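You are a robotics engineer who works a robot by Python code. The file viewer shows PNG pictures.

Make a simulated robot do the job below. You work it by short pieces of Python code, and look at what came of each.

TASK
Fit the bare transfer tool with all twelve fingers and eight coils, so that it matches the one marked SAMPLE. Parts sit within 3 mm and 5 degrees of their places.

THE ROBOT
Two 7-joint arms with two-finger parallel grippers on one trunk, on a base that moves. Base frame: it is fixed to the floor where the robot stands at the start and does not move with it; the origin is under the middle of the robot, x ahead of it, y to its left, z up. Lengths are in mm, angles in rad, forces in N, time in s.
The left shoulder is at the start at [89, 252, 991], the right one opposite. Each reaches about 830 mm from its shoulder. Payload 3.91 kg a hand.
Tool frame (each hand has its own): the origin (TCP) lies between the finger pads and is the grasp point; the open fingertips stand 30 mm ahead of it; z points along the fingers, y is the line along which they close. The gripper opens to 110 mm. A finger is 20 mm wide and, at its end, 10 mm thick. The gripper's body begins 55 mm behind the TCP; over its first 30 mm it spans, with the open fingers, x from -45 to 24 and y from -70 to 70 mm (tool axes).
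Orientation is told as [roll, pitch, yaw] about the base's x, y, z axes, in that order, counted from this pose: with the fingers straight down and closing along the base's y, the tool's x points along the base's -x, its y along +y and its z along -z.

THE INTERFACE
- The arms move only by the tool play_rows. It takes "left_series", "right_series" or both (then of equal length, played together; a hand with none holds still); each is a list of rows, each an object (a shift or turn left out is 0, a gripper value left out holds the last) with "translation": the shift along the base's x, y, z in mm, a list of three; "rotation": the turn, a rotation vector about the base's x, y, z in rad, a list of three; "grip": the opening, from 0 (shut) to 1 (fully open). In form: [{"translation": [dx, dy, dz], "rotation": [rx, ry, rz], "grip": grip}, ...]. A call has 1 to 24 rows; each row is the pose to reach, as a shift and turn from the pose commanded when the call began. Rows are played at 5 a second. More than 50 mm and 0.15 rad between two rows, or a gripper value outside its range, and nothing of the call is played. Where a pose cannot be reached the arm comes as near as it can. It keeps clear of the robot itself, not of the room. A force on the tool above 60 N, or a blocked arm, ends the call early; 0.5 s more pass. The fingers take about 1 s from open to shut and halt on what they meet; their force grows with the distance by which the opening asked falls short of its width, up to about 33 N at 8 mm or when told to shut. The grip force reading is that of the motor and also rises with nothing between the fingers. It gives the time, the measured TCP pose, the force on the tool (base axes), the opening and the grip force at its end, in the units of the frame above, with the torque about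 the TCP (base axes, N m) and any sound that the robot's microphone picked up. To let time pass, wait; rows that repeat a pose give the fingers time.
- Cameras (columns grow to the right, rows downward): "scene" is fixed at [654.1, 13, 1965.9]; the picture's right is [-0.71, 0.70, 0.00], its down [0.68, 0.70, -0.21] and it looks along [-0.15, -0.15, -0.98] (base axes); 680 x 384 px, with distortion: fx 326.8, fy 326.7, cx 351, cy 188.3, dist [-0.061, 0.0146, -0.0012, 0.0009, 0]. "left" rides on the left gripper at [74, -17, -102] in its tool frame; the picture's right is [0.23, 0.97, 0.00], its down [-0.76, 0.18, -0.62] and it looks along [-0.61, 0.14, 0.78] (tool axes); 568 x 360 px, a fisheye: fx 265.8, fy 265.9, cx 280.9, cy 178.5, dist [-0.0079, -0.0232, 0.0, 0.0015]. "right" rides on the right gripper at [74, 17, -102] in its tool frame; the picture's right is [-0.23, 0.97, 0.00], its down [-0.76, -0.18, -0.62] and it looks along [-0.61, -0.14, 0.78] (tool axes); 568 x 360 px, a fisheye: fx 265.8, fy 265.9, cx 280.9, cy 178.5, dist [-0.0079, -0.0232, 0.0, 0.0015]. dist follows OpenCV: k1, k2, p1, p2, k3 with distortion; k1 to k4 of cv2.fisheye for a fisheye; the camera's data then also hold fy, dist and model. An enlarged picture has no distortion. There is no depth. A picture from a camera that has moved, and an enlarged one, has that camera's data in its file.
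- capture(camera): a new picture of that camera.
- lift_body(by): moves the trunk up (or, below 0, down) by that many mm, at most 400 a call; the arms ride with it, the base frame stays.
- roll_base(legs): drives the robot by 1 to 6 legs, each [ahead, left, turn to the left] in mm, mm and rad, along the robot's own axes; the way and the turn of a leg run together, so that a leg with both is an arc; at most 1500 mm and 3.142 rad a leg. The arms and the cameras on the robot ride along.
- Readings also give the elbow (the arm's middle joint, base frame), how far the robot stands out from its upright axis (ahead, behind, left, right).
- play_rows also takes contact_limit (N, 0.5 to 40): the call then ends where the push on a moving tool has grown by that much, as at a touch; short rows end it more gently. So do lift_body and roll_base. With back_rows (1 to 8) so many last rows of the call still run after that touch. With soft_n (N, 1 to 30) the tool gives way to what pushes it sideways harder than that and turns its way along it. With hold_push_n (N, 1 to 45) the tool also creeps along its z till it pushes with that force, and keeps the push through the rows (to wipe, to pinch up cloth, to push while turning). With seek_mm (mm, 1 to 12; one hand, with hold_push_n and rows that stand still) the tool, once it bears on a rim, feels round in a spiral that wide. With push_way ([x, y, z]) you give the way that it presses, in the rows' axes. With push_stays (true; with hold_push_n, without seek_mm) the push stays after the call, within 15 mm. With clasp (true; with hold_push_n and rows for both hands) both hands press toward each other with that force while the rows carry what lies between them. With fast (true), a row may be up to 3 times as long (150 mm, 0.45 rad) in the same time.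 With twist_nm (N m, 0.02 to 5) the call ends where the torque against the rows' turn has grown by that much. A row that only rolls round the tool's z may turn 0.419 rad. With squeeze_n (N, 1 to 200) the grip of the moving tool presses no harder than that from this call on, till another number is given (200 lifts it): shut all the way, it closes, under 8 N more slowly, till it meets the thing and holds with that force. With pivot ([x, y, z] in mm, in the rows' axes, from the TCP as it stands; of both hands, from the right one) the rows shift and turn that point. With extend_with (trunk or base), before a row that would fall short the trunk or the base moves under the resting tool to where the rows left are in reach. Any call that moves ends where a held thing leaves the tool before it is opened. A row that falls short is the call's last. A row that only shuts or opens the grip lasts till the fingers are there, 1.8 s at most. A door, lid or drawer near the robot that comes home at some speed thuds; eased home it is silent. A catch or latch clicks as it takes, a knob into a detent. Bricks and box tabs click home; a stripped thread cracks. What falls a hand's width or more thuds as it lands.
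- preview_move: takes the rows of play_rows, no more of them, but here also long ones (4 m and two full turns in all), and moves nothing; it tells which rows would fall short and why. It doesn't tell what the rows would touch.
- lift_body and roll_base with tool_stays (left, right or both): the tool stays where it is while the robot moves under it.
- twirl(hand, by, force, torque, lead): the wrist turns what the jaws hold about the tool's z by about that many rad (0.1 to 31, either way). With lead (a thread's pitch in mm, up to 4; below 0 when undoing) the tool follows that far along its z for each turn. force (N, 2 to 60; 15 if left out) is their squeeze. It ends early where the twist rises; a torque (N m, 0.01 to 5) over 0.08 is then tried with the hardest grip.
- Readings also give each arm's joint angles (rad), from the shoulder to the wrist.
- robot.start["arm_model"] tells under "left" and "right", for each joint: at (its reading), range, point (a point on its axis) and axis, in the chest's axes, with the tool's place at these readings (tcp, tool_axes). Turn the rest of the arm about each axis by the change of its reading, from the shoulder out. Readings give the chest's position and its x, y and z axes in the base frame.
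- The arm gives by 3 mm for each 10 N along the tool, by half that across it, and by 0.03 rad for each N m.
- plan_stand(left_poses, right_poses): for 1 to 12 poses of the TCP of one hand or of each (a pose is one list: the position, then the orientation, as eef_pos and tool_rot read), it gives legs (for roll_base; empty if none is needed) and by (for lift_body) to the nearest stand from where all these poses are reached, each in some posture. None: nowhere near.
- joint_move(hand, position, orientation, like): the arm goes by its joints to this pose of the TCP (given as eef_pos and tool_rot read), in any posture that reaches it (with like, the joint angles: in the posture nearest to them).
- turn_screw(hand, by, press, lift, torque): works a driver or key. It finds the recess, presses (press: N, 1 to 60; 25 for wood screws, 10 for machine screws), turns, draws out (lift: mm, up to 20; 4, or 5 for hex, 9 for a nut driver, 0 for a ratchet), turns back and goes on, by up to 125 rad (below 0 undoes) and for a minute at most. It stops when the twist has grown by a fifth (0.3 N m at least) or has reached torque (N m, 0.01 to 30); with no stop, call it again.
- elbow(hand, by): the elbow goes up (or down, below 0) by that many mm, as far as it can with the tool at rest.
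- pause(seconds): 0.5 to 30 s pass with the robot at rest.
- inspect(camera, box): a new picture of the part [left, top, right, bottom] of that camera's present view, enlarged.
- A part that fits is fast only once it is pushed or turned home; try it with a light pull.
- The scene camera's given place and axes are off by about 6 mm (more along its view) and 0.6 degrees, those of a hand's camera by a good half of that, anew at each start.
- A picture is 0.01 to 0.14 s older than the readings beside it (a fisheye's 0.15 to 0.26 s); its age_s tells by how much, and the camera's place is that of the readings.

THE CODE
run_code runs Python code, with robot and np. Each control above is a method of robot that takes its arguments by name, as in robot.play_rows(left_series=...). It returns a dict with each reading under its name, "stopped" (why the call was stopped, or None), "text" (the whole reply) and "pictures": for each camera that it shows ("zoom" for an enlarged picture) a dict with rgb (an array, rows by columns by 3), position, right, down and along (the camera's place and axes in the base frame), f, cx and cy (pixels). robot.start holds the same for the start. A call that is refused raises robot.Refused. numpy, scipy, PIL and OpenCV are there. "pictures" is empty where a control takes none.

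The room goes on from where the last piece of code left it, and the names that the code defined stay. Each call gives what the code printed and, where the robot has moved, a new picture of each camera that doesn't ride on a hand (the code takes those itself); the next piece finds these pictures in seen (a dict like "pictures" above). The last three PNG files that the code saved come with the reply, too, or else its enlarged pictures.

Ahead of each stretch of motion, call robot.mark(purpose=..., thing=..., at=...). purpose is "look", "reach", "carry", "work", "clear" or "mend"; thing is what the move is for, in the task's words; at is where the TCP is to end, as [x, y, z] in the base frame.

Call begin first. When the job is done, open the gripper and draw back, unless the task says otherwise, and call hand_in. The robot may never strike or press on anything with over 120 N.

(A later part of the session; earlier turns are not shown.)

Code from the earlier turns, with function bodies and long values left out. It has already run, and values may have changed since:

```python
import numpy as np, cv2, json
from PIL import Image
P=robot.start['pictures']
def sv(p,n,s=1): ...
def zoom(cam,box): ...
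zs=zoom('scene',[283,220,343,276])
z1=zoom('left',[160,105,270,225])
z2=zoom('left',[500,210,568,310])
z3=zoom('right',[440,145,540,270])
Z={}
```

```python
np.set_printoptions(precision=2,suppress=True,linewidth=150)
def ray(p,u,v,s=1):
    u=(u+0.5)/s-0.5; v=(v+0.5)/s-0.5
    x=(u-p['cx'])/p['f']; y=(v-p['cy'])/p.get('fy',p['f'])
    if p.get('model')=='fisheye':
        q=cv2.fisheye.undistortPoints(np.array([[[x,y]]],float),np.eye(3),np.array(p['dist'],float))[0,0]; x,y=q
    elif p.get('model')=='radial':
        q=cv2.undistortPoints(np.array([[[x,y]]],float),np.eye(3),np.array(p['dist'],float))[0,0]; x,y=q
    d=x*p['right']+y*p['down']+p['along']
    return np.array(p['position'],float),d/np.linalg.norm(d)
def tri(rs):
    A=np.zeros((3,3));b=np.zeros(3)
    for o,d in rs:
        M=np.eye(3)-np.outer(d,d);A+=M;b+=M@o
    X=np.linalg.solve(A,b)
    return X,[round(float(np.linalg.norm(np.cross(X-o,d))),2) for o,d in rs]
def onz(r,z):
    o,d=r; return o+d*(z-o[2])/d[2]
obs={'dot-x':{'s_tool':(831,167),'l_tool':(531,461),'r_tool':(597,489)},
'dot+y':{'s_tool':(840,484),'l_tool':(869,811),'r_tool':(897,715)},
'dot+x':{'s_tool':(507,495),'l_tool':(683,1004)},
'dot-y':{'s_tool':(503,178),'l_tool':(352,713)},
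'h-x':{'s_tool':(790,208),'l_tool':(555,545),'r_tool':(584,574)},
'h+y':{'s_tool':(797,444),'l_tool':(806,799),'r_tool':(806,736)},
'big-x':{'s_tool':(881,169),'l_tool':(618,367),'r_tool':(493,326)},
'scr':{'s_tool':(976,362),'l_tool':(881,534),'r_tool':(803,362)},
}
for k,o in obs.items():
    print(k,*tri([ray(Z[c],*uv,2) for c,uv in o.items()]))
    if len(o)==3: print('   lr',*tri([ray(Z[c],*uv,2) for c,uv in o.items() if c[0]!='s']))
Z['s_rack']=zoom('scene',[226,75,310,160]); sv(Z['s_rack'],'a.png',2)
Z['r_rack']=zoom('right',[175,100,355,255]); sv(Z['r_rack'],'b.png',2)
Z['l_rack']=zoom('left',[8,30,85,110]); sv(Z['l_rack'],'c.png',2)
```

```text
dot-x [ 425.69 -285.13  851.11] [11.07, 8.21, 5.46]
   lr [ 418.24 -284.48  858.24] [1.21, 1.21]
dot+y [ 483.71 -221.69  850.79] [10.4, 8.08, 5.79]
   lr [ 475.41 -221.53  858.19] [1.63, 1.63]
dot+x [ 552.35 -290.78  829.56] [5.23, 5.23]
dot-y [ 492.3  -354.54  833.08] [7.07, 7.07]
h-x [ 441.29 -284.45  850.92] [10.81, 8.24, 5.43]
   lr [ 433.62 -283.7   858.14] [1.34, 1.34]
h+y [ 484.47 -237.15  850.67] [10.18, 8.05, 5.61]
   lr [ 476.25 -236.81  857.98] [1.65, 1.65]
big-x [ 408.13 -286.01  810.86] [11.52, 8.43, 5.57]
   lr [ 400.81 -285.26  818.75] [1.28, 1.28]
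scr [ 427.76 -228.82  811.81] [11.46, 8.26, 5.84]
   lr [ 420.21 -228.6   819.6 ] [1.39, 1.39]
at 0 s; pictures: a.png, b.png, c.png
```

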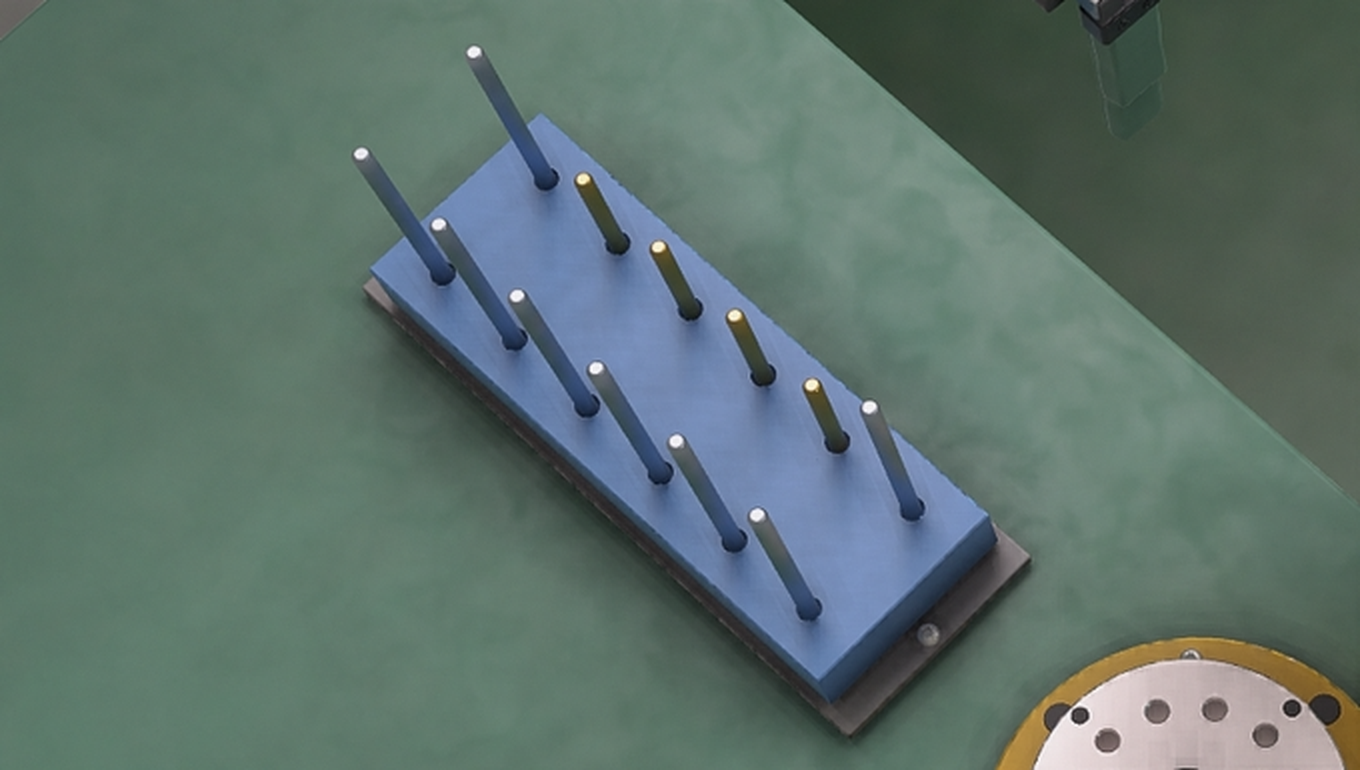

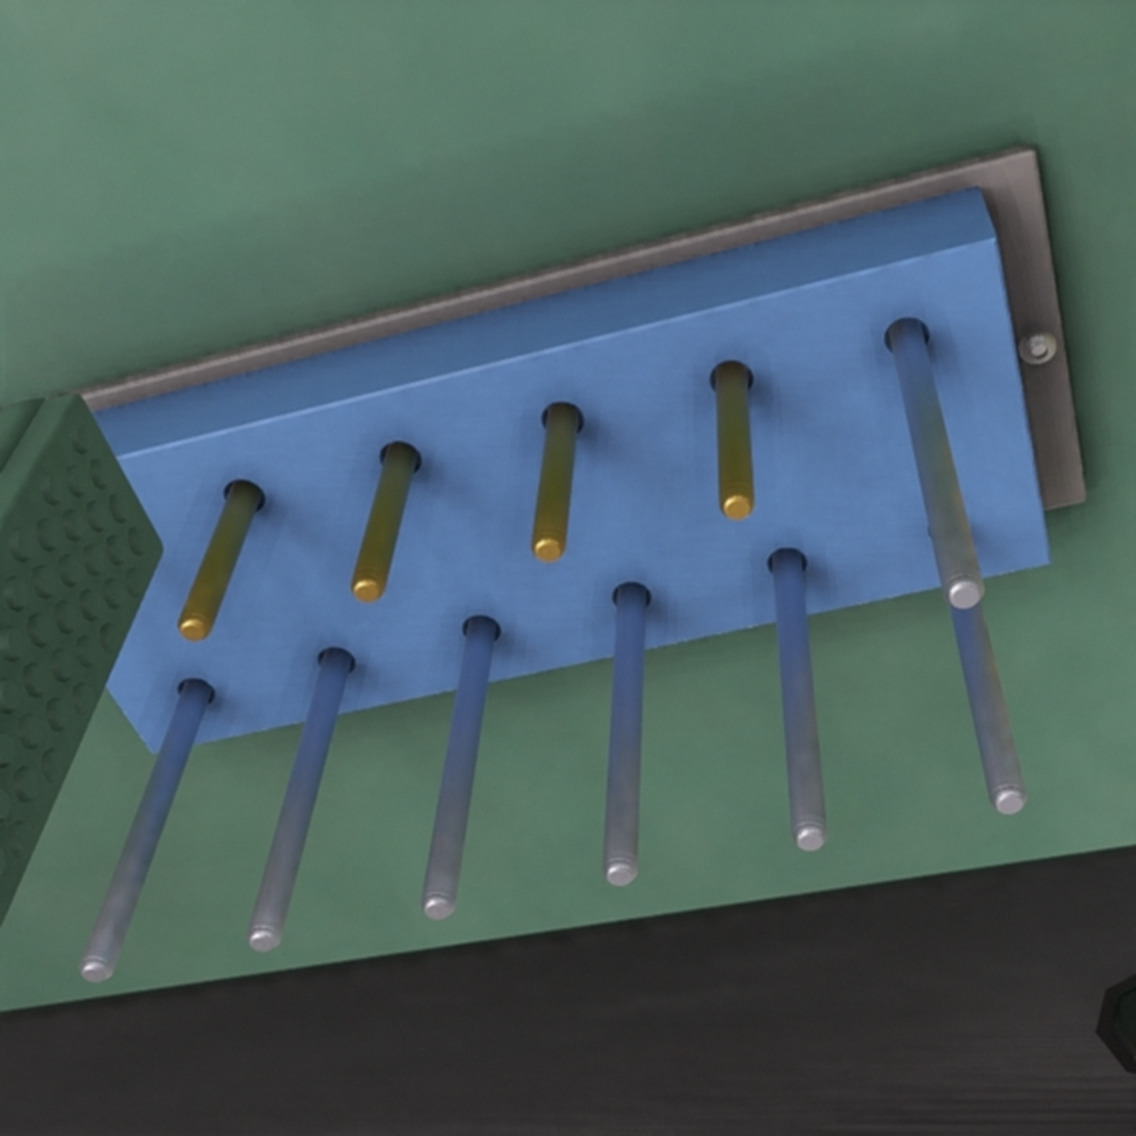

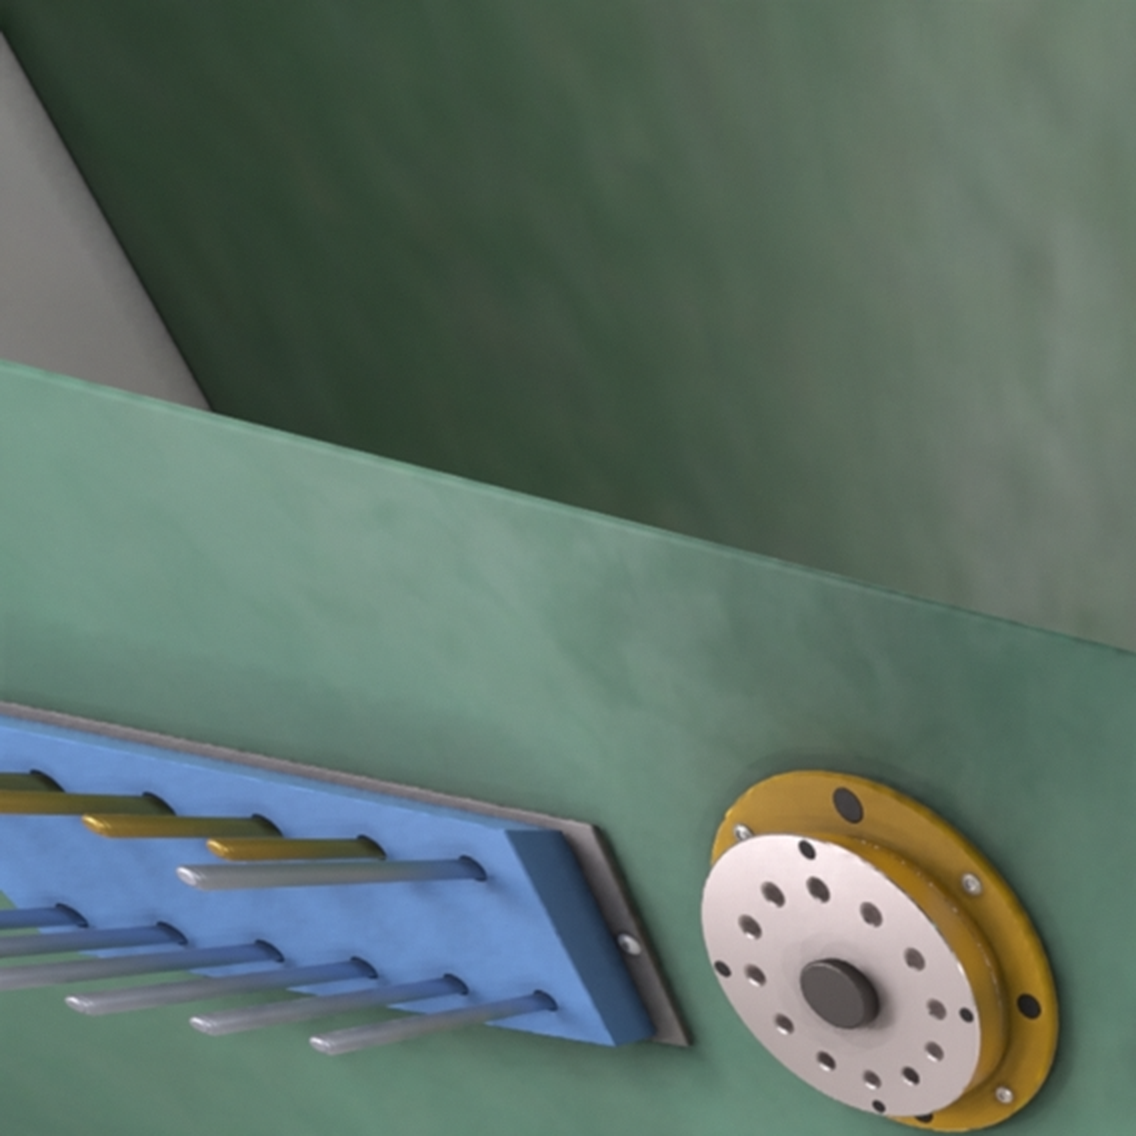

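```python
from scipy.optimize import least_squares
from scipy.spatial.transform import Rotation as Rot
OBS=[]  # (picture key, point name, u, v (in 1x px), sigma px)
def add(key,d,s=2,sig=0.7):
    for n,(u,v) in d.items(): OBS.append((key,n,(u+.5)/s-.5,(v+.5)/s-.5,sig))
add('s_tool',dict(tH0=(549,453),tH1=(629,494),tH2=(719,491),tH3=(797,444),tH4=(839,368),tH5=(837,281),tH6=(790,208),tH7=(711,168),tH8=(622,171),tH9=(546,217),tH10=(502,292),tH11=(503,379),tD6=(831,167),tD3=(840,484),tD0=(507,495),tD9=(503,178),tB6=(881,169),tB3=(894,565),tB0=(478,580)))
add('l_tool',dict(tH6=(555,545),tH5=(667,597),tH4=(758,692),tH3=(806,799),tH2=(801,887),tH1=(752,940),tH0=(669,947),tH11=(573,908),tH10=(483,829),tH9=(421,726),tH8=(411,623),tH7=(459,555),tD6=(531,461),tD3=(869,811),tD0=(683,1004),tD9=(352,713),tB6=(618,367),tB3=(1001,792)))
add('r_tool',dict(tH6=(584,574),tH5=(716,572),tH4=(797,633),tH3=(806,736),tH2=(748,844),tH1=(643,933),tH7=(447,638),tH8=(346,741),tD6=(597,489),tD3=(897,715),tB6=(493,326)))
add('s_rack',dict(TN0=(870,408),TN1=(812,386),TN2=(735,317),TN3=(659,247),TN4=(584,180),TN5=(474,52),TF0=(757,515),TF1=(676,441),TF2=(596,369),TF3=(517,297),TF4=(439,225),TF5=(361,154),
 RN0=(912,509),RN1=(837,442),RN2=(763,375),RN3=(690,308),RN4=(617,243),RN5=(546,178),RF0=(809,608),RF1=(734,540),RF2=(660,472),RF3=(587,405),RF4=(514,339),RF5=(442,273)))
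add('r_rack',dict(TN0=(964,595),TN1=(737,506),TN2=(548,549),TN3=(368,591),TN4=(194,629),TF0=(1009,801),TF1=(810,838),TF2=(621,874),TF3=(438,908),TF4=(264,939),TF5=(96,970),
 RN0=(907,337),RN1=(731,379),RN2=(562,419),RN3=(400,458),RN4=(244,497),RF1=(787,564),RF2=(631,597),RF3=(481,630),RF4=(336,661),RF5=(196,692)))
add('l_rack',dict(TN0=(186,876),TN1=(215,848),TN2=(91,824),TF0=(318,1043),TF1=(199,1022),TF2=(74,1003)),sig=1.2)
add('s_samp',dict(sD6=(831,204),sD3=(838,555),sD0=(489,569),sD9=(487,217),sB6=(889,165),sB3=(899,603),sB0=(463,620),sB9=(462,182),
 sP6=(769,236),sP3=(776,510),sP0=(501,521),sP9=(499,246),sP5=(804,308),sP4=(806,414),sP2=(667,566),sP1=(563,570),sP11=(420,430),sP10=(420,325),sP8=(560,177),sP7=(662,173)))
add('l_samp',dict(sB6=(592,394),sB3=(919,724),sB9=(241,629),sD6=(550,570),sD3=(824,828),sP6=(487,802),sP3=(714,994),sP5=(556,1011)))
add('r_samp',dict(sB6=(334,327),sD6=(399,424),sP6=(510,557),sP3=(597,612),sP9=(324,650),sP0=(414,698),sP5=(706,663),sP4=(739,683),sP7=(544,686),sP8=(466,720),sP2=(671,755),sP1=(594,786),sP10=(417,786),sP11=(453,802)))
G0=dict(tx=476,ty=-283,tth=0,ztop=858,rH=43,rD=58,rB=76,zB=819,sx=740,sy=-100,sth=0,zPl=960,zPs=925,
        rx=470,ry=-420,rth=0,rp=36,rw=50,zR=840,zTl=945,zTs=905)
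def point(n,g):
    if n[0] in 'ts':
        c=np.array([g[n[0]+'x'],g[n[0]+'y']]);k=int(n[2:]);a=g[n[0]+'th']+k*np.pi/6
        r,z={'H':(g['rH'],g['ztop']),'D':(g['rD'],g['ztop']),'B':(g['rB'],g['zB']),'P':(g['rH'],g['zPs'] if k%3==0 else g['zPl'])}[n[1]]
        return np.array([c[0]+r*np.cos(a),c[1]+r*np.sin(a),z])
    if n[0] in 'TR':
        k=int(n[2:]); a=g['rth']; l=np.array([g['rw']*(n[1]=='F'),-k*g['rp']])
        z=g['zR'] if n[0]=='R' else (g['zTs'] if (n[1]=='N' and 1<=k<=4) else g['zTl'])
        return np.array([g['rx']+l[0]*np.cos(a)-l[1]*np.sin(a),g['ry']+l[0]*np.sin(a)+l[1]*np.cos(a),z])
    return np.array([g[n+'.x'],g[n+'.y'],g[n+'.z']])
def camR(p):
    M=np.array([p['right'],p['down'],p['along']],float).T
    U,_,Vt=np.linalg.svd(M); return U@Vt
def corr(p,c):
    R=camR(p); return np.array(p['position'],float)+R@c[:3], R@Rot.from_rotvec(c[3:]).as_matrix()
def projc(p,c,X):
    o,R=corr(p,c); q=(np.asarray(X,float)-o)@R
    return np.stack([p['cx']+p['f']*q[...,0]/q[...,2],p['cy']+p['f']*q[...,1]/q[...,2]],-1)
CAL={k:np.zeros(6) for k in 'slr'}
SIG={'s':[6,6,9]+[0.01]*3,'l':[2.5,2.5,3.5]+[0.005]*3,'r':[2.5,2.5,3.5]+[0.005]*3}
def BA(G0,verbose=True):
    names=list(G0)
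    def un(x): return dict(zip(names,x[:len(names)])),{k:x[len(names)+6*i:len(names)+6*i+6] for i,k in enumerate('slr')}
    def f(x):
        g,c=un(x); r=[]
        for key,n,u,v,s in OBS: r+=list((projc(Z[key],c[key[0]],point(n,g))-(u,v))/s)
        for k in 'slr': r+=list(c[k]/SIG[k])
        return np.array(r)
    x0=np.r_[[G0[n] for n in names],CAL['s'],CAL['l'],CAL['r']]
    s=least_squares(f,x0,x_scale='jac',loss='soft_l1',f_scale=2)
    g,c=un(s.x); sd=np.sqrt(np.diag(np.linalg.inv(s.jac.T@s.jac)))
    if verbose:
        print('rms',np.sqrt(np.mean(s.fun**2)))
        print({n:(round(float(g[n]),3),round(float(e),2)) for n,e in zip(names,sd)})
        for k in c: print(k,c[k][:3],c[k][3:]*1000)
        for i,o in enumerate(OBS):
            if np.hypot(*s.fun[2*i:2*i+2])>3: print(o[:2],s.fun[2*i:2*i+2])
    return g,c
G,CAL=BA(G0)
```

```text
rms 0.441111110642543
{'tx': (479.397, 2.28), 'ty': (-281.606, 1.81), 'tth': (0.048, 0.0), 'ztop': (855.321, 3.34), 'rH': (44.933, 0.29), 'rD': (60.336, 0.39), 'rB': (77.814, 0.5), 'zB': (815.49, 3.54), 'sx': (710.594, 3.27), 'sy': (-100.897, 2.27), 'sth': (0.047, 0.0), 'zPl': (954.171, 2.91), 'zPs': (909.258, 3.1), 'rx': (467.787, 2.36), 'ry': (-461.825, 2.26), 'rth': (0.047, 0.0), 'rp': (43.843, 0.29), 'rw': (59.795, 0.41), 'zR': (838.321, 3.44), 'zTl': (936.671, 2.98), 'zTs': (891.725, 3.19)}
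s [ 2.98 -3.   -1.93] [7.55 9.17 1.  ]
l [-0.21  0.78 -0.22] [-5.14  0.67  3.09]
r [ 0.09 -0.43  1.41] [ 2.33 -0.74 -3.63]
at 0 s; pictures: none, as the robot has not moved
```

```python
Z['s_c1']=zoom('scene',[335,188,391,240]); sv(Z['s_c1'],'a.png',2)
Z['s_c2']=zoom('scene',[390,228,462,284]); sv(Z['s_c2'],'b.png',2)
Z['s_c3']=zoom('scene',[335,275,440,340]); sv(Z['s_c3'],'c.png',2)
```

```text
at 0 s; pictures: a.png, b.png, c.png
```

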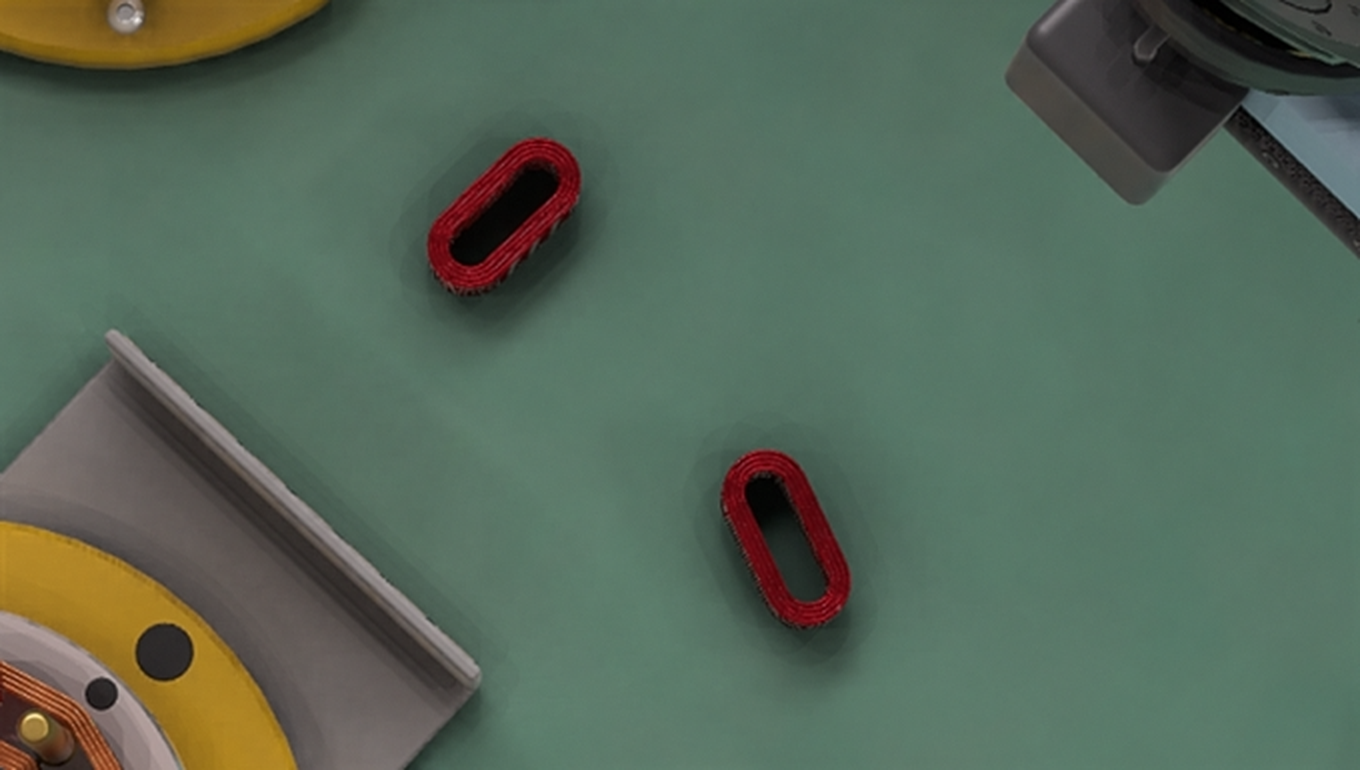

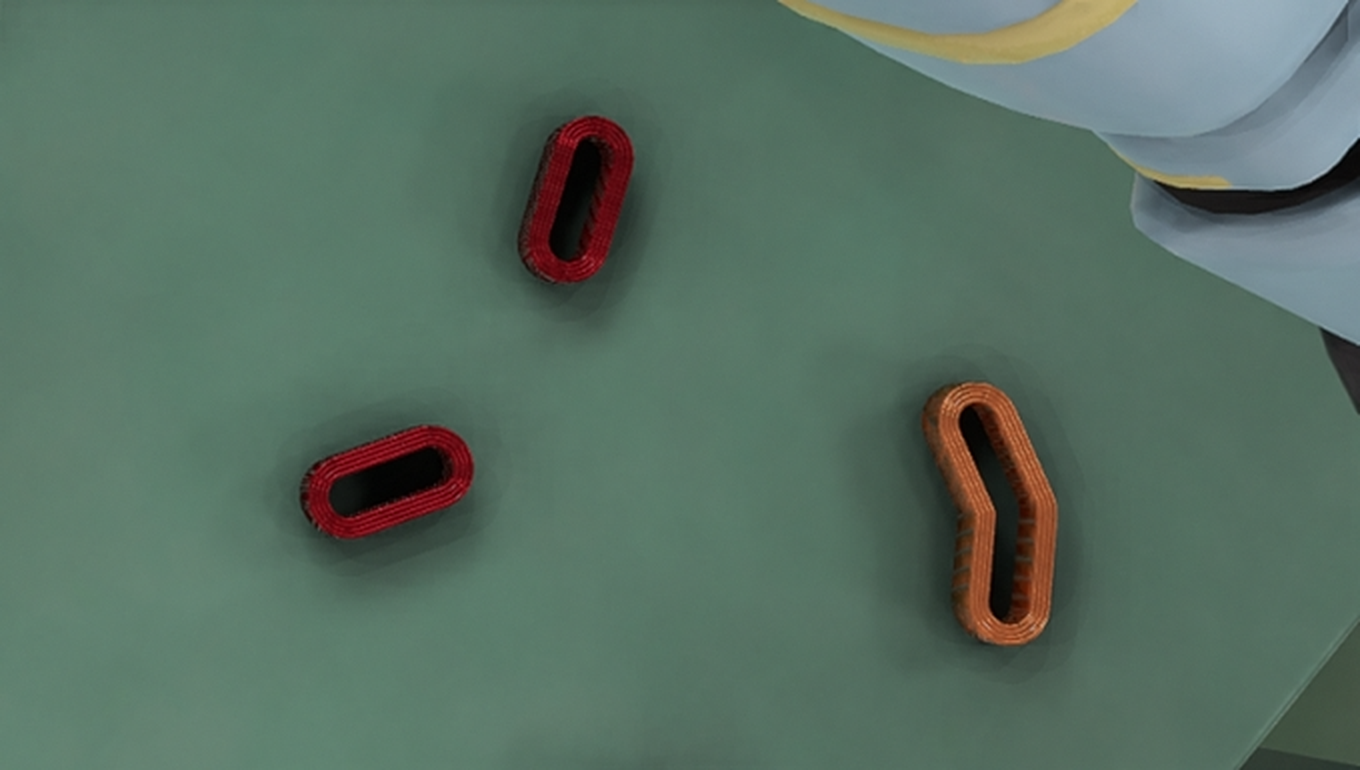

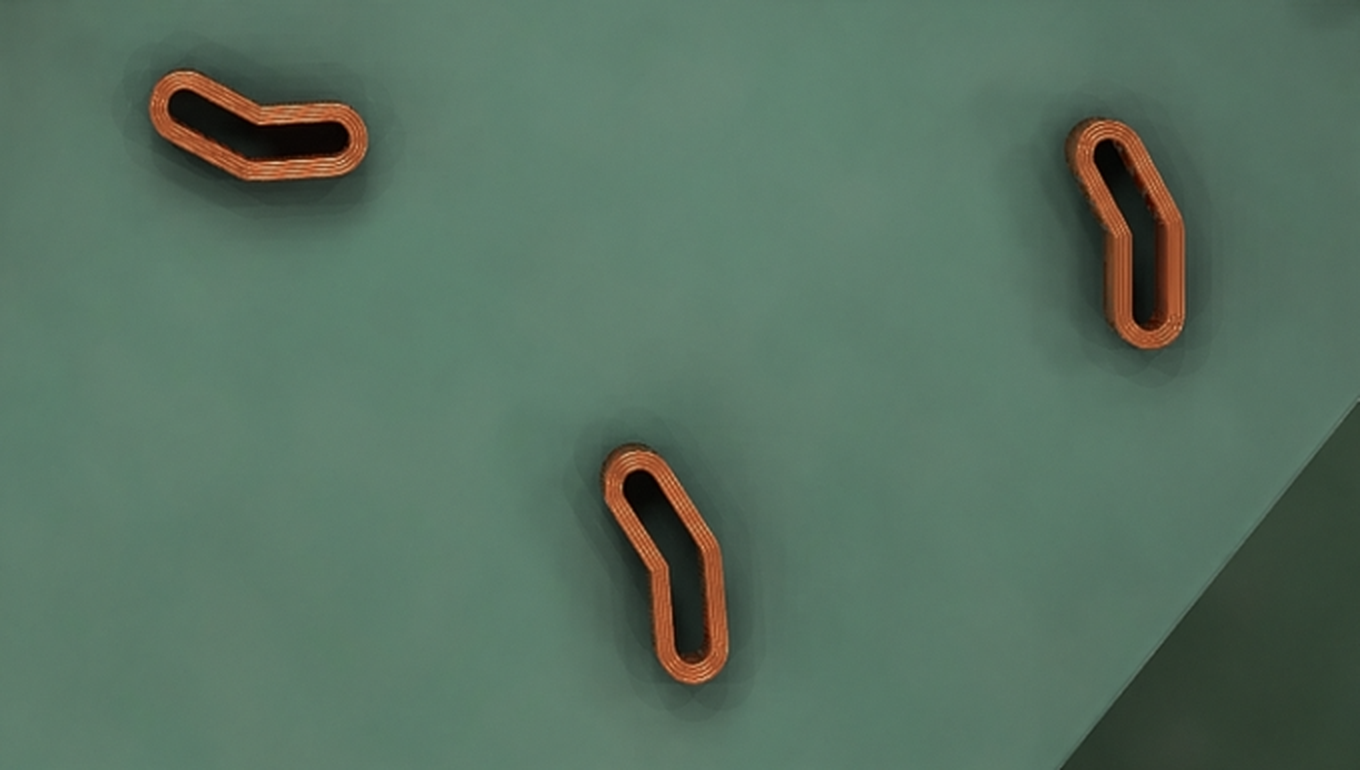

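```python
Z['l_c1']=zoom('left',[195,40,290,120]); sv(Z['l_c1'],'a.png',2)
Z['l_c2']=zoom('left',[350,52,455,162]); sv(Z['l_c2'],'b.png',2)
Z['l_c3']=zoom('left',[275,155,335,215]); sv(Z['l_c3'],'c.png',2)
```

```text
at 0 s; pictures: a.png, b.png, c.png
```

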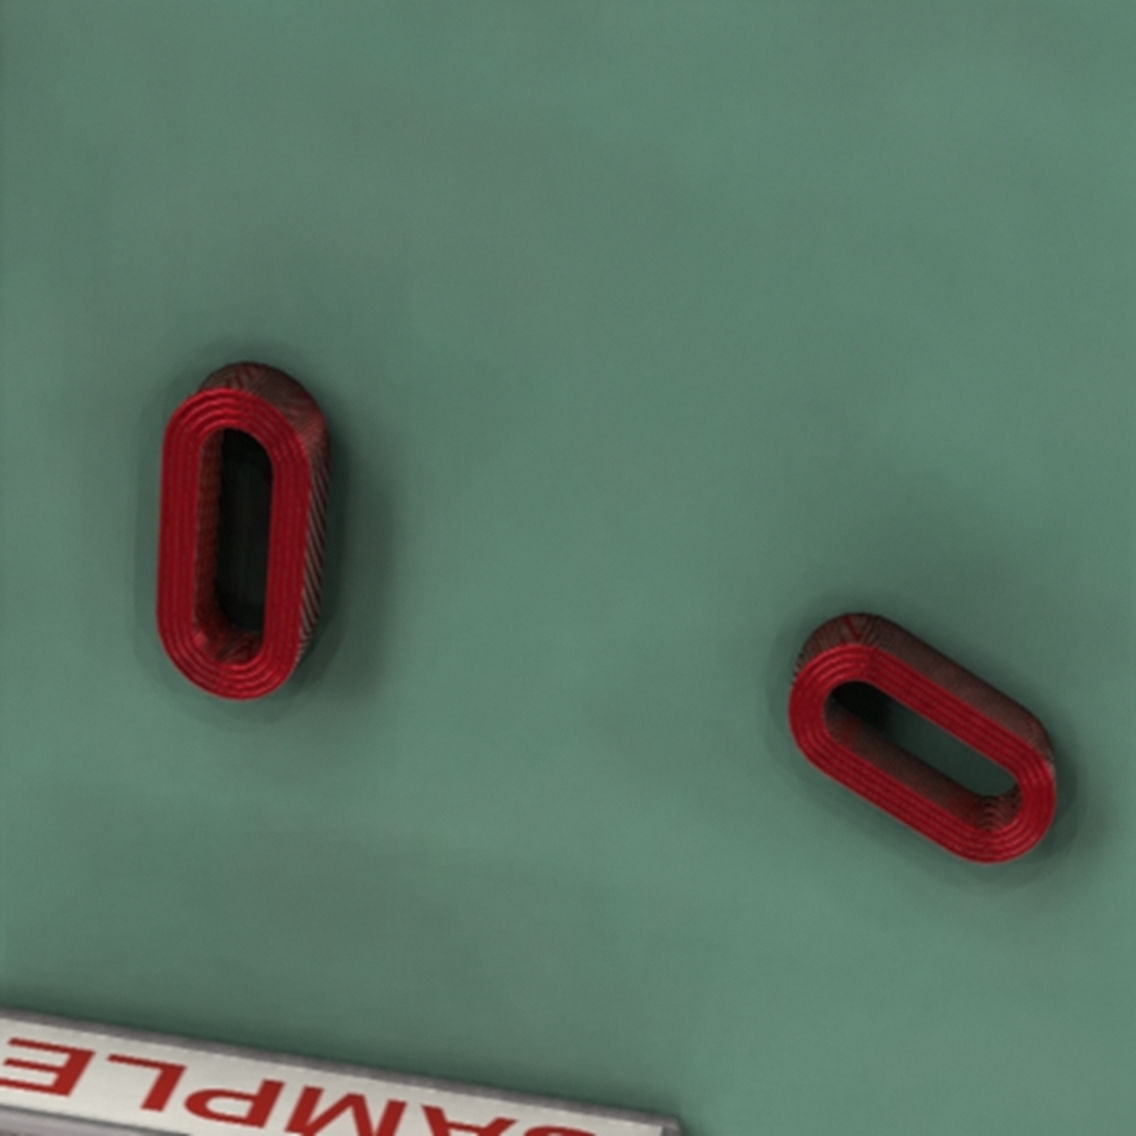

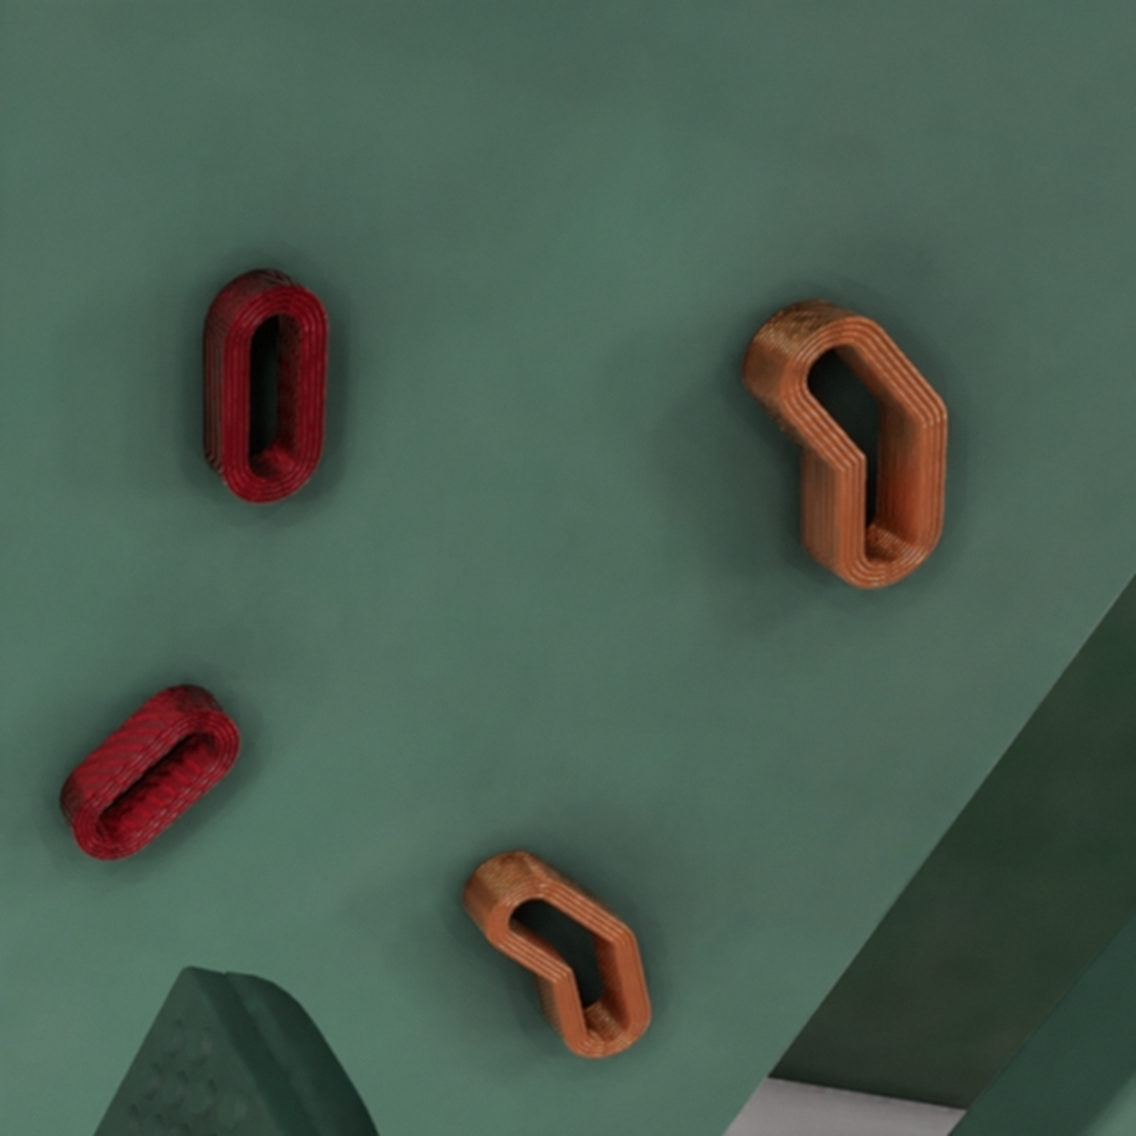

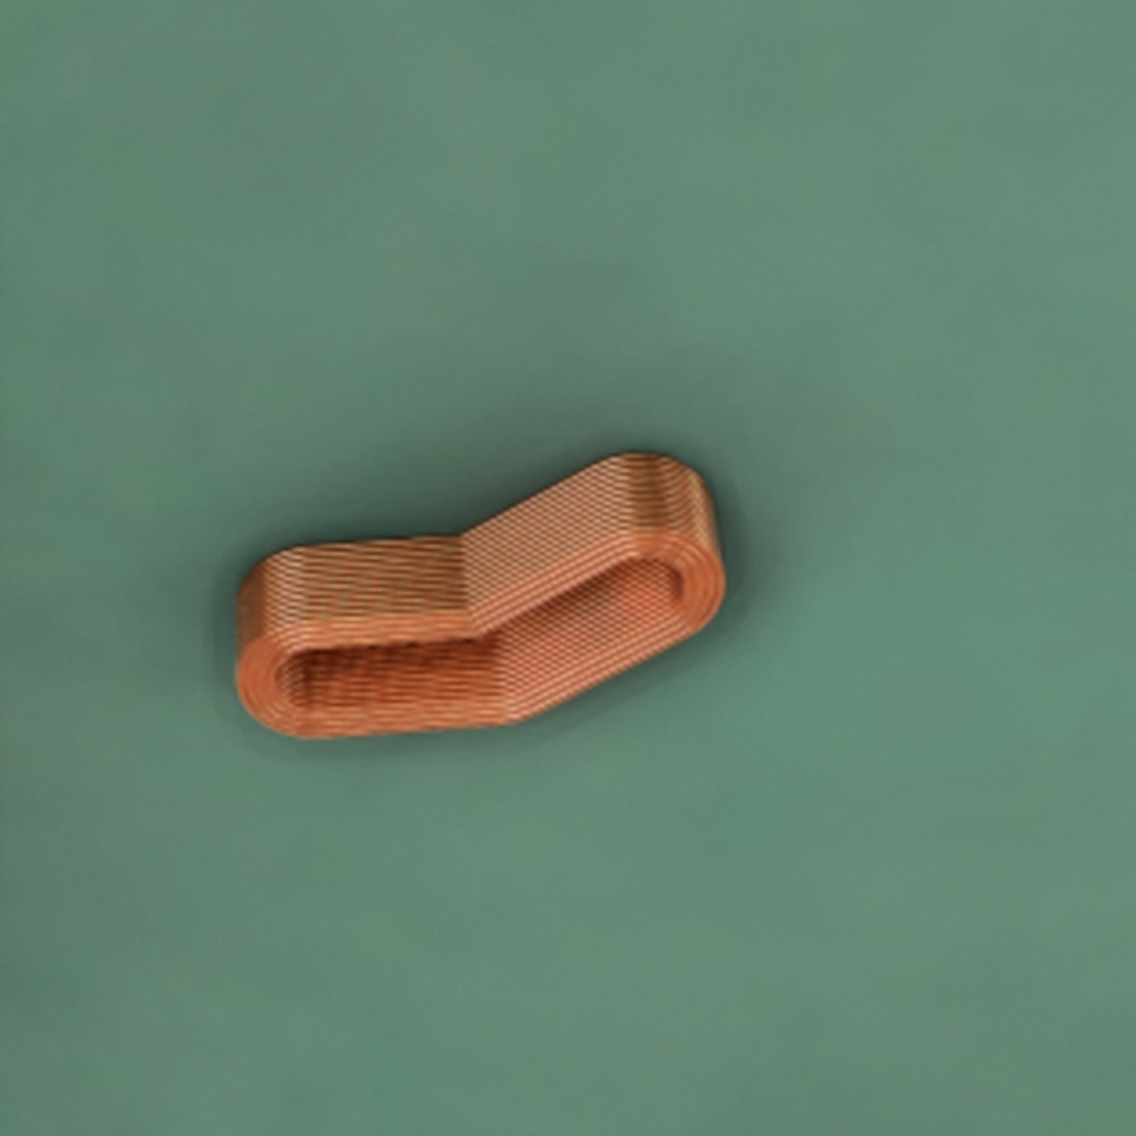

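```python
def raysc(p,c,uv):
    o,R=corr(p,c); uv=np.atleast_2d(np.asarray(uv,float))
    d=np.c_[(uv[:,0]-p['cx'])/p['f'],(uv[:,1]-p['cy'])/p['f'],np.ones(len(uv))]@R.T
    return o,d
def hit(p,c,uv,z,s=1):
    uv=(np.atleast_2d(np.asarray(uv,float))+.5)/s-.5
    o,d=raysc(p,c,uv); return o+d*((z-o[2])/d[:,2])[:,None]
PD=2*45*np.sin(np.pi/12)
def nodes(kind,x,y,a):
    # red: centre (x,y), long axis at a+90deg. orange: middle pin at (x,y), a = outward (convex) direction
    e=np.array([np.cos(a),np.sin(a)]);t=np.array([-e[1],e[0]]);c=np.array([x,y])
    if kind=='R': return np.array([c-t*PD/2,c+t*PD/2])
    return np.array([c-t*22.5-e*45*(1-np.cos(np.pi/6)),c,c+t*22.5-e*45*(1-np.cos(np.pi/6))])
def dpoly(Q,N):
    ds=[]
    for a,b in zip(N[:-1],N[1:]):
        t=np.clip(((Q-a)@(b-a))/((b-a)@(b-a)),0,1); ds.append(np.linalg.norm(Q-a-t[...,None]*(b-a),axis=-1))
    return np.min(ds,0)
def coilmask(p):
    im=cv2.GaussianBlur(p['rgb'].astype(np.float32),(0,0),0.6)
    return (im[...,0]-im[...,1])/(im[...,0]+im[...,1]+10)
def contour(p,uv,s=2,thr=0.03):
    m=coilmask(p); k=3
    mb=(cv2.resize(m,None,fx=k,fy=k,interpolation=cv2.INTER_CUBIC)>thr).astype(np.uint8)
    cs,_=cv2.findContours(mb,cv2.RETR_EXTERNAL,cv2.CHAIN_APPROX_NONE)
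    c=max(cs,key=lambda c:cv2.pointPolygonTest(c,(uv[0]*k/s,uv[1]*k/s),True))
    c=c[:,0].astype(float); c=(c+.5)/k-.5
    return c[::max(1,len(c)//120)]
CO={'R0':[('s_c1',(505,215)),('l_c1',(235,540))],'R1':[('s_c1',(787,538)),('l_c1',(920,750))],
'R2':[('s_c2',(578,198)),('l_c2',(270,390))],'R3':[('s_c2',(388,481)),('l_c2',(155,780))],
'O0':[('s_c3',(255,140)),('l_c3',(490,650))],'O1':[('s_c3',(685,555)),],'O2':[('s_c3',(1148,228)),('l_c2',(590,955))],'O3':[('s_c2',(1012,505)),('l_c2',(890,435))]}
CT={n:[(k,contour(Z[k],uv)) for k,uv in l] for n,l in CO.items()}
def silres(p,c,pts,N,z0,h,ro):
    o,d=raysc(p,c,pts); zz=np.linspace(z0,z0+h,13)
    Q=o[None,None,:2]+d[None,:,:2]*((zz[:,None]-o[2])/d[None,:,2])[...,None]
    return dpoly(Q,N).min(0)-ro
C0={}
for n,l in CO.items():
    k,uv=l[0]; X=hit(Z[k],CAL['s'],uv,825,2)[0]
    best=None
    for a in np.arange(0,6.28,0.5):
        s=least_squares(lambda x:silres(Z[k],CAL['s'],CT[n][0][1],nodes(n[0],*x),808,17,11),[X[0],X[1],a])
        if best is None or s.cost<best.cost: best=s
    C0[n]=best.x; print(n,best.x,best.cost)
names=list(C0)
def f(x):
    r=[]
    for i,n in enumerate(names):
        for k,pts in CT[n]:
            r.append(silres(Z[k],CAL[k[0]],pts,nodes(n[0],*x[5+3*i:8+3*i]),x[0],x[1] if n[0]=='R' else x[2],x[3] if n[0]=='R' else x[4]))
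    return np.concatenate(r)
s=least_squares(f,np.r_[808,17,17,11,11,np.concatenate([C0[n] for n in names])],loss='soft_l1',f_scale=0.3)
print(s.x[:5],np.std(s.fun))
for i,n in enumerate(names): C0[n]=s.x[5+3*i:8+3*i]; print(n,C0[n],np.degrees(C0[n][2])%360)
print(hit(Z['s_c1'],CAL['s'],[(745,500),(790,485),(722,508),(810,472)],s.x[0]+s.x[1],2))
print(hit(Z['l_c1'],CAL['l'],[(160,540),(196,540),(268,540),(305,540),(235,388),(235,427),(235,662),(235,698)],s.x[0]+s.x[1],2))
```

```text
R0 [ 501.72 -123.05    1.56] 36.53942920980528
R1 [508.54 -20.17   5.94] 39.46408280884328
R2 [432.6  144.49   5.18] 46.51612895895532
R3 [519.21 158.96   1.12] 33.002912704945835
O0 [707.92  84.78   0.59] 14.00491942583906
O1 [699.77 254.06   2.69] 34.83740169991036
O2 [537.27 286.56   2.57] 48.36781366770321
O3 [411.17 275.18   2.47] 51.6091907856298
[802.5   15.35  15.09  10.39  10.59] 0.3770484207538249
R0 [ 500.94 -123.68    1.56] 89.5412518714668
R1 [507.81 -20.3    5.94] 340.4373385650518
R2 [431.13 145.42   5.18] 296.54313483434964
R3 [518.23 159.93   1.13] 64.59477522663028
O0 [708.01  85.53   0.59] 33.616554289720185
O1 [700.04 255.46   2.69] 153.91474834873904
O2 [536.46 288.67   2.58] 147.61371937449715
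O3 [409.25 277.09   2.48] 141.91496121686032
[[509.   -33.35 817.85]
 [498.78 -28.34 817.85]
 [514.28 -35.86 817.85]
 [493.14 -27.18 817.85]]
[[ 501.76 -133.53  817.85]
 [ 500.59 -128.49  817.85]
 [ 498.23 -118.41  817.85]
 [ 497.03 -113.22  817.85]
 [ 478.74 -124.06  817.85]
 [ 483.89 -123.8   817.85]
 [ 516.84 -122.15  817.85]
 [ 522.19 -121.89  817.85]]
at 0 s; pictures: none, as the robot has not moved
```

```python
def hit0(p,c,uv,z):
    o,d=ray(p,*uv); R=camR(p); o2,R2=corr(p,c); d2=R2@(R.T@d); return o2+d2*(z-o2[2])/d2[2]
for uv in [(240,40),(113,153),(380,160),(480,266),(385,383),(330,383),(510,277)]: print(uv,hit0(P['scene'],CAL['s'],uv,803))
p=Z['r_rack']; o,R=corr(p,CAL['r'])
for n,v in [('TN1',225),('TN0',265),('TF2',400)]:
    X=point(n,G); u=int(projc(p,CAL['r'],X)[0]); dep=(X-[0,0,15]-o)@R[:,2]
    print(n,dep/p['f'],[int(t) for t in p['rgb'][v,u-14:u+15,2]])
def pose(x,y,z,yaw=0): return [x,y,z,0,0,yaw]
Rp=[pose(468,-462,950,0),pose(538,-678,960,0),pose(538,-678,1030,0),pose(478,-681,1030,0),pose(524,-280,1080,0),pose(434,-283,1080,0),pose(479,-237,930,0)]
Lp=[pose(708,85,835,0),pose(700,255,835,0),pose(409,277,835,0),pose(524,-280,1010,0),pose(479,-327,1010,0),pose(479,-327,900,0)]
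for a,b in [(None,Rp),(Lp,None),(Lp,Rp)]:
    kw={}
    if a: kw['left_poses']=a
    if b: kw['right_poses']=b
    r=robot.plan_stand(**kw); print(r['text'])
```

```text
(240, 40) [ 350.81 -929.91  803.  ]
(113, 153) [1018.84 -900.88  803.  ]
(380, 160) [ 309.85 -163.88  803.  ]
(480, 266) [335.39 355.53 803.  ]
(385, 383) [844.55 384.42 803.  ]
(330, 383) [973.26 256.92 803.  ]
(510, 277) [288.15 457.14 803.  ]
TN1 0.4548196687816918 [162, 163, 163, 159, 132, 83, 58, 46, 42, 39, 37, 32, 30, 33, 33, 36, 38, 42, 46, 51, 64, 99, 147, 163, 167, 168, 166, 165, 166]
TN0 0.3997265279144343 [107, 102, 100, 98, 97, 92, 90, 89, 87, 88, 87, 88, 87, 89, 87, 90, 93, 104, 116, 126, 134, 137, 142, 146, 150, 154, 156, 158, 162]
TF2 0.4653105154393202 [100, 99, 101, 100, 100, 100, 104, 105, 97, 99, 102, 103, 101, 101, 100, 102, 101, 102, 102, 104, 104, 103, 100, 95, 97, 107, 104, 103, 102]
legs: [[150.0, -75.0, 0.0]]
by: 100.0
legs: [[150.0, -225.0, 0.0]]
by: 0.0
legs: [[150.0, -150.0, 0.0], [0.0, 0.0, -0.262]]
by: 200.0
at 0 s; pictures: scene
```

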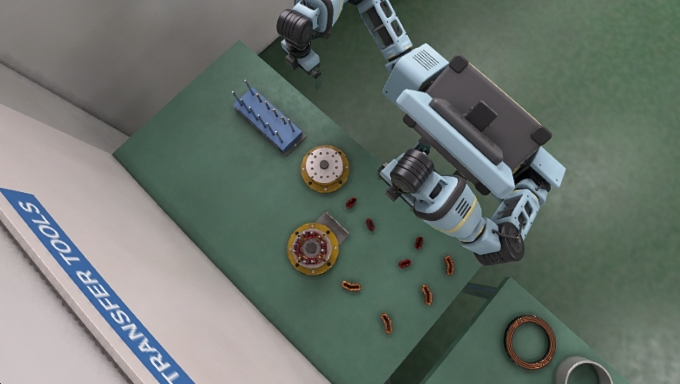

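```python
AM=robot.start['arm_model']
R0=np.diag([-1.,1,-1])
def toolR(rpy): return Rot.from_euler('xyz',rpy).as_matrix()@R0
def fk(side,q):
    m=AM[side]; R=np.eye(3); t=np.zeros(3); ax=[];pt=[]
    for i in range(7):
        a=np.array(m['axis'][i]);a=a/np.linalg.norm(a);p=np.array(m['point'][i])
        ax.append(R@a);pt.append(R@p+t)
        Ri=Rot.from_rotvec(a*(q[i]-m['at'][i])).as_matrix()
        t=t+R@(p-Ri@p);R=R@Ri
    return R@np.array(m['tcp'])+t,R@np.array(m['tool_axes']).T,np.array(ax),np.array(pt)
def ik(side,pos,Rt,ch,q0,it=60):
    cp,cR=ch; pos=cR.T@(np.array(pos)-cp);Rt=cR.T@Rt; q=np.array(q0,float); rg=np.array(AM[side]['range']); mid=rg.mean(1); half=(rg[:,1]-rg[:,0])/2
    for k in range(it):
        p,R,ax,pt=fk(side,q); e=np.r_[pos-p,300*Rot.from_matrix(Rt@R.T).as_rotvec()]
        J=np.r_[np.cross(ax,p-pt).T,300*ax.T]; Jp=J.T@np.linalg.inv(J@J.T+100*np.eye(6))
        u=(q-mid)/half; dq=Jp@e+(np.eye(7)-Jp@J)@(-0.3*u**5)*(k<it-10)
        dq*=min(1,0.3/max(1e-9,np.abs(dq).max())); q=np.clip(q+dq,rg[:,0],rg[:,1])
    return q,np.linalg.norm(e),np.min(np.minimum(q-rg[:,0],rg[:,1]-q))
def chest(r): return np.array(r['chest position']),np.array(r['chest axes']).T
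ch=chest(robot.start)
for side in('left','right'):
    p,R,ax,pt=fk(side,robot.start[side+'_joint angles']); print(ch[1]@p+ch[0]); print(pt@ch[1].T+ch[0])
def rowto(cur,tgt,yaw=0,grip=None):
    return dict(translation=list(map(float,np.array(tgt)-cur)),rotation=[0,0,float(yaw)])
cur=np.array(robot.start['right_eef_pos'])
r=robot.preview_move(right_series=[rowto(cur,p[:3]) for p in Rp]);print(r['text'])
sv(zoom('scene',[330,0,680,300]),'a.png',2)
sv(zoom('right',[130,0,520,110]),'b.png',2)
```

```text
[ 431.69  -18.49 1130.76]
[[  89.94  182.8   991.08]
 [  89.94  252.8   991.08]
 [ 174.2   259.62 1044.24]
 [ 367.47  246.85 1177.03]
 [ 405.13  168.51 1231.83]
 [ 431.51  -18.62 1320.74]
 [ 431.6   -18.65 1265.74]]
[ 345.64 -488.2  1069.25]
[[  89.94 -181.2   991.08]
 [  89.94 -251.2   991.08]
 [  71.83 -337.17 1038.57]
 [  57.02 -536.9  1161.25]
 [ 150.43 -538.14 1204.02]
 [ 345.56 -488.05 1259.2 ]
 [ 345.61 -488.09 1204.26]]
right hand would fall short: row 3 (row 3: the arm is stretched; short by 53.0 mm and 0.0 rad; another posture of the arm reaches the last pose; with extend_with the robot looks for a place from which the rows are in reach)
at 0 s; pictures: scene, a.png, b.png
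```

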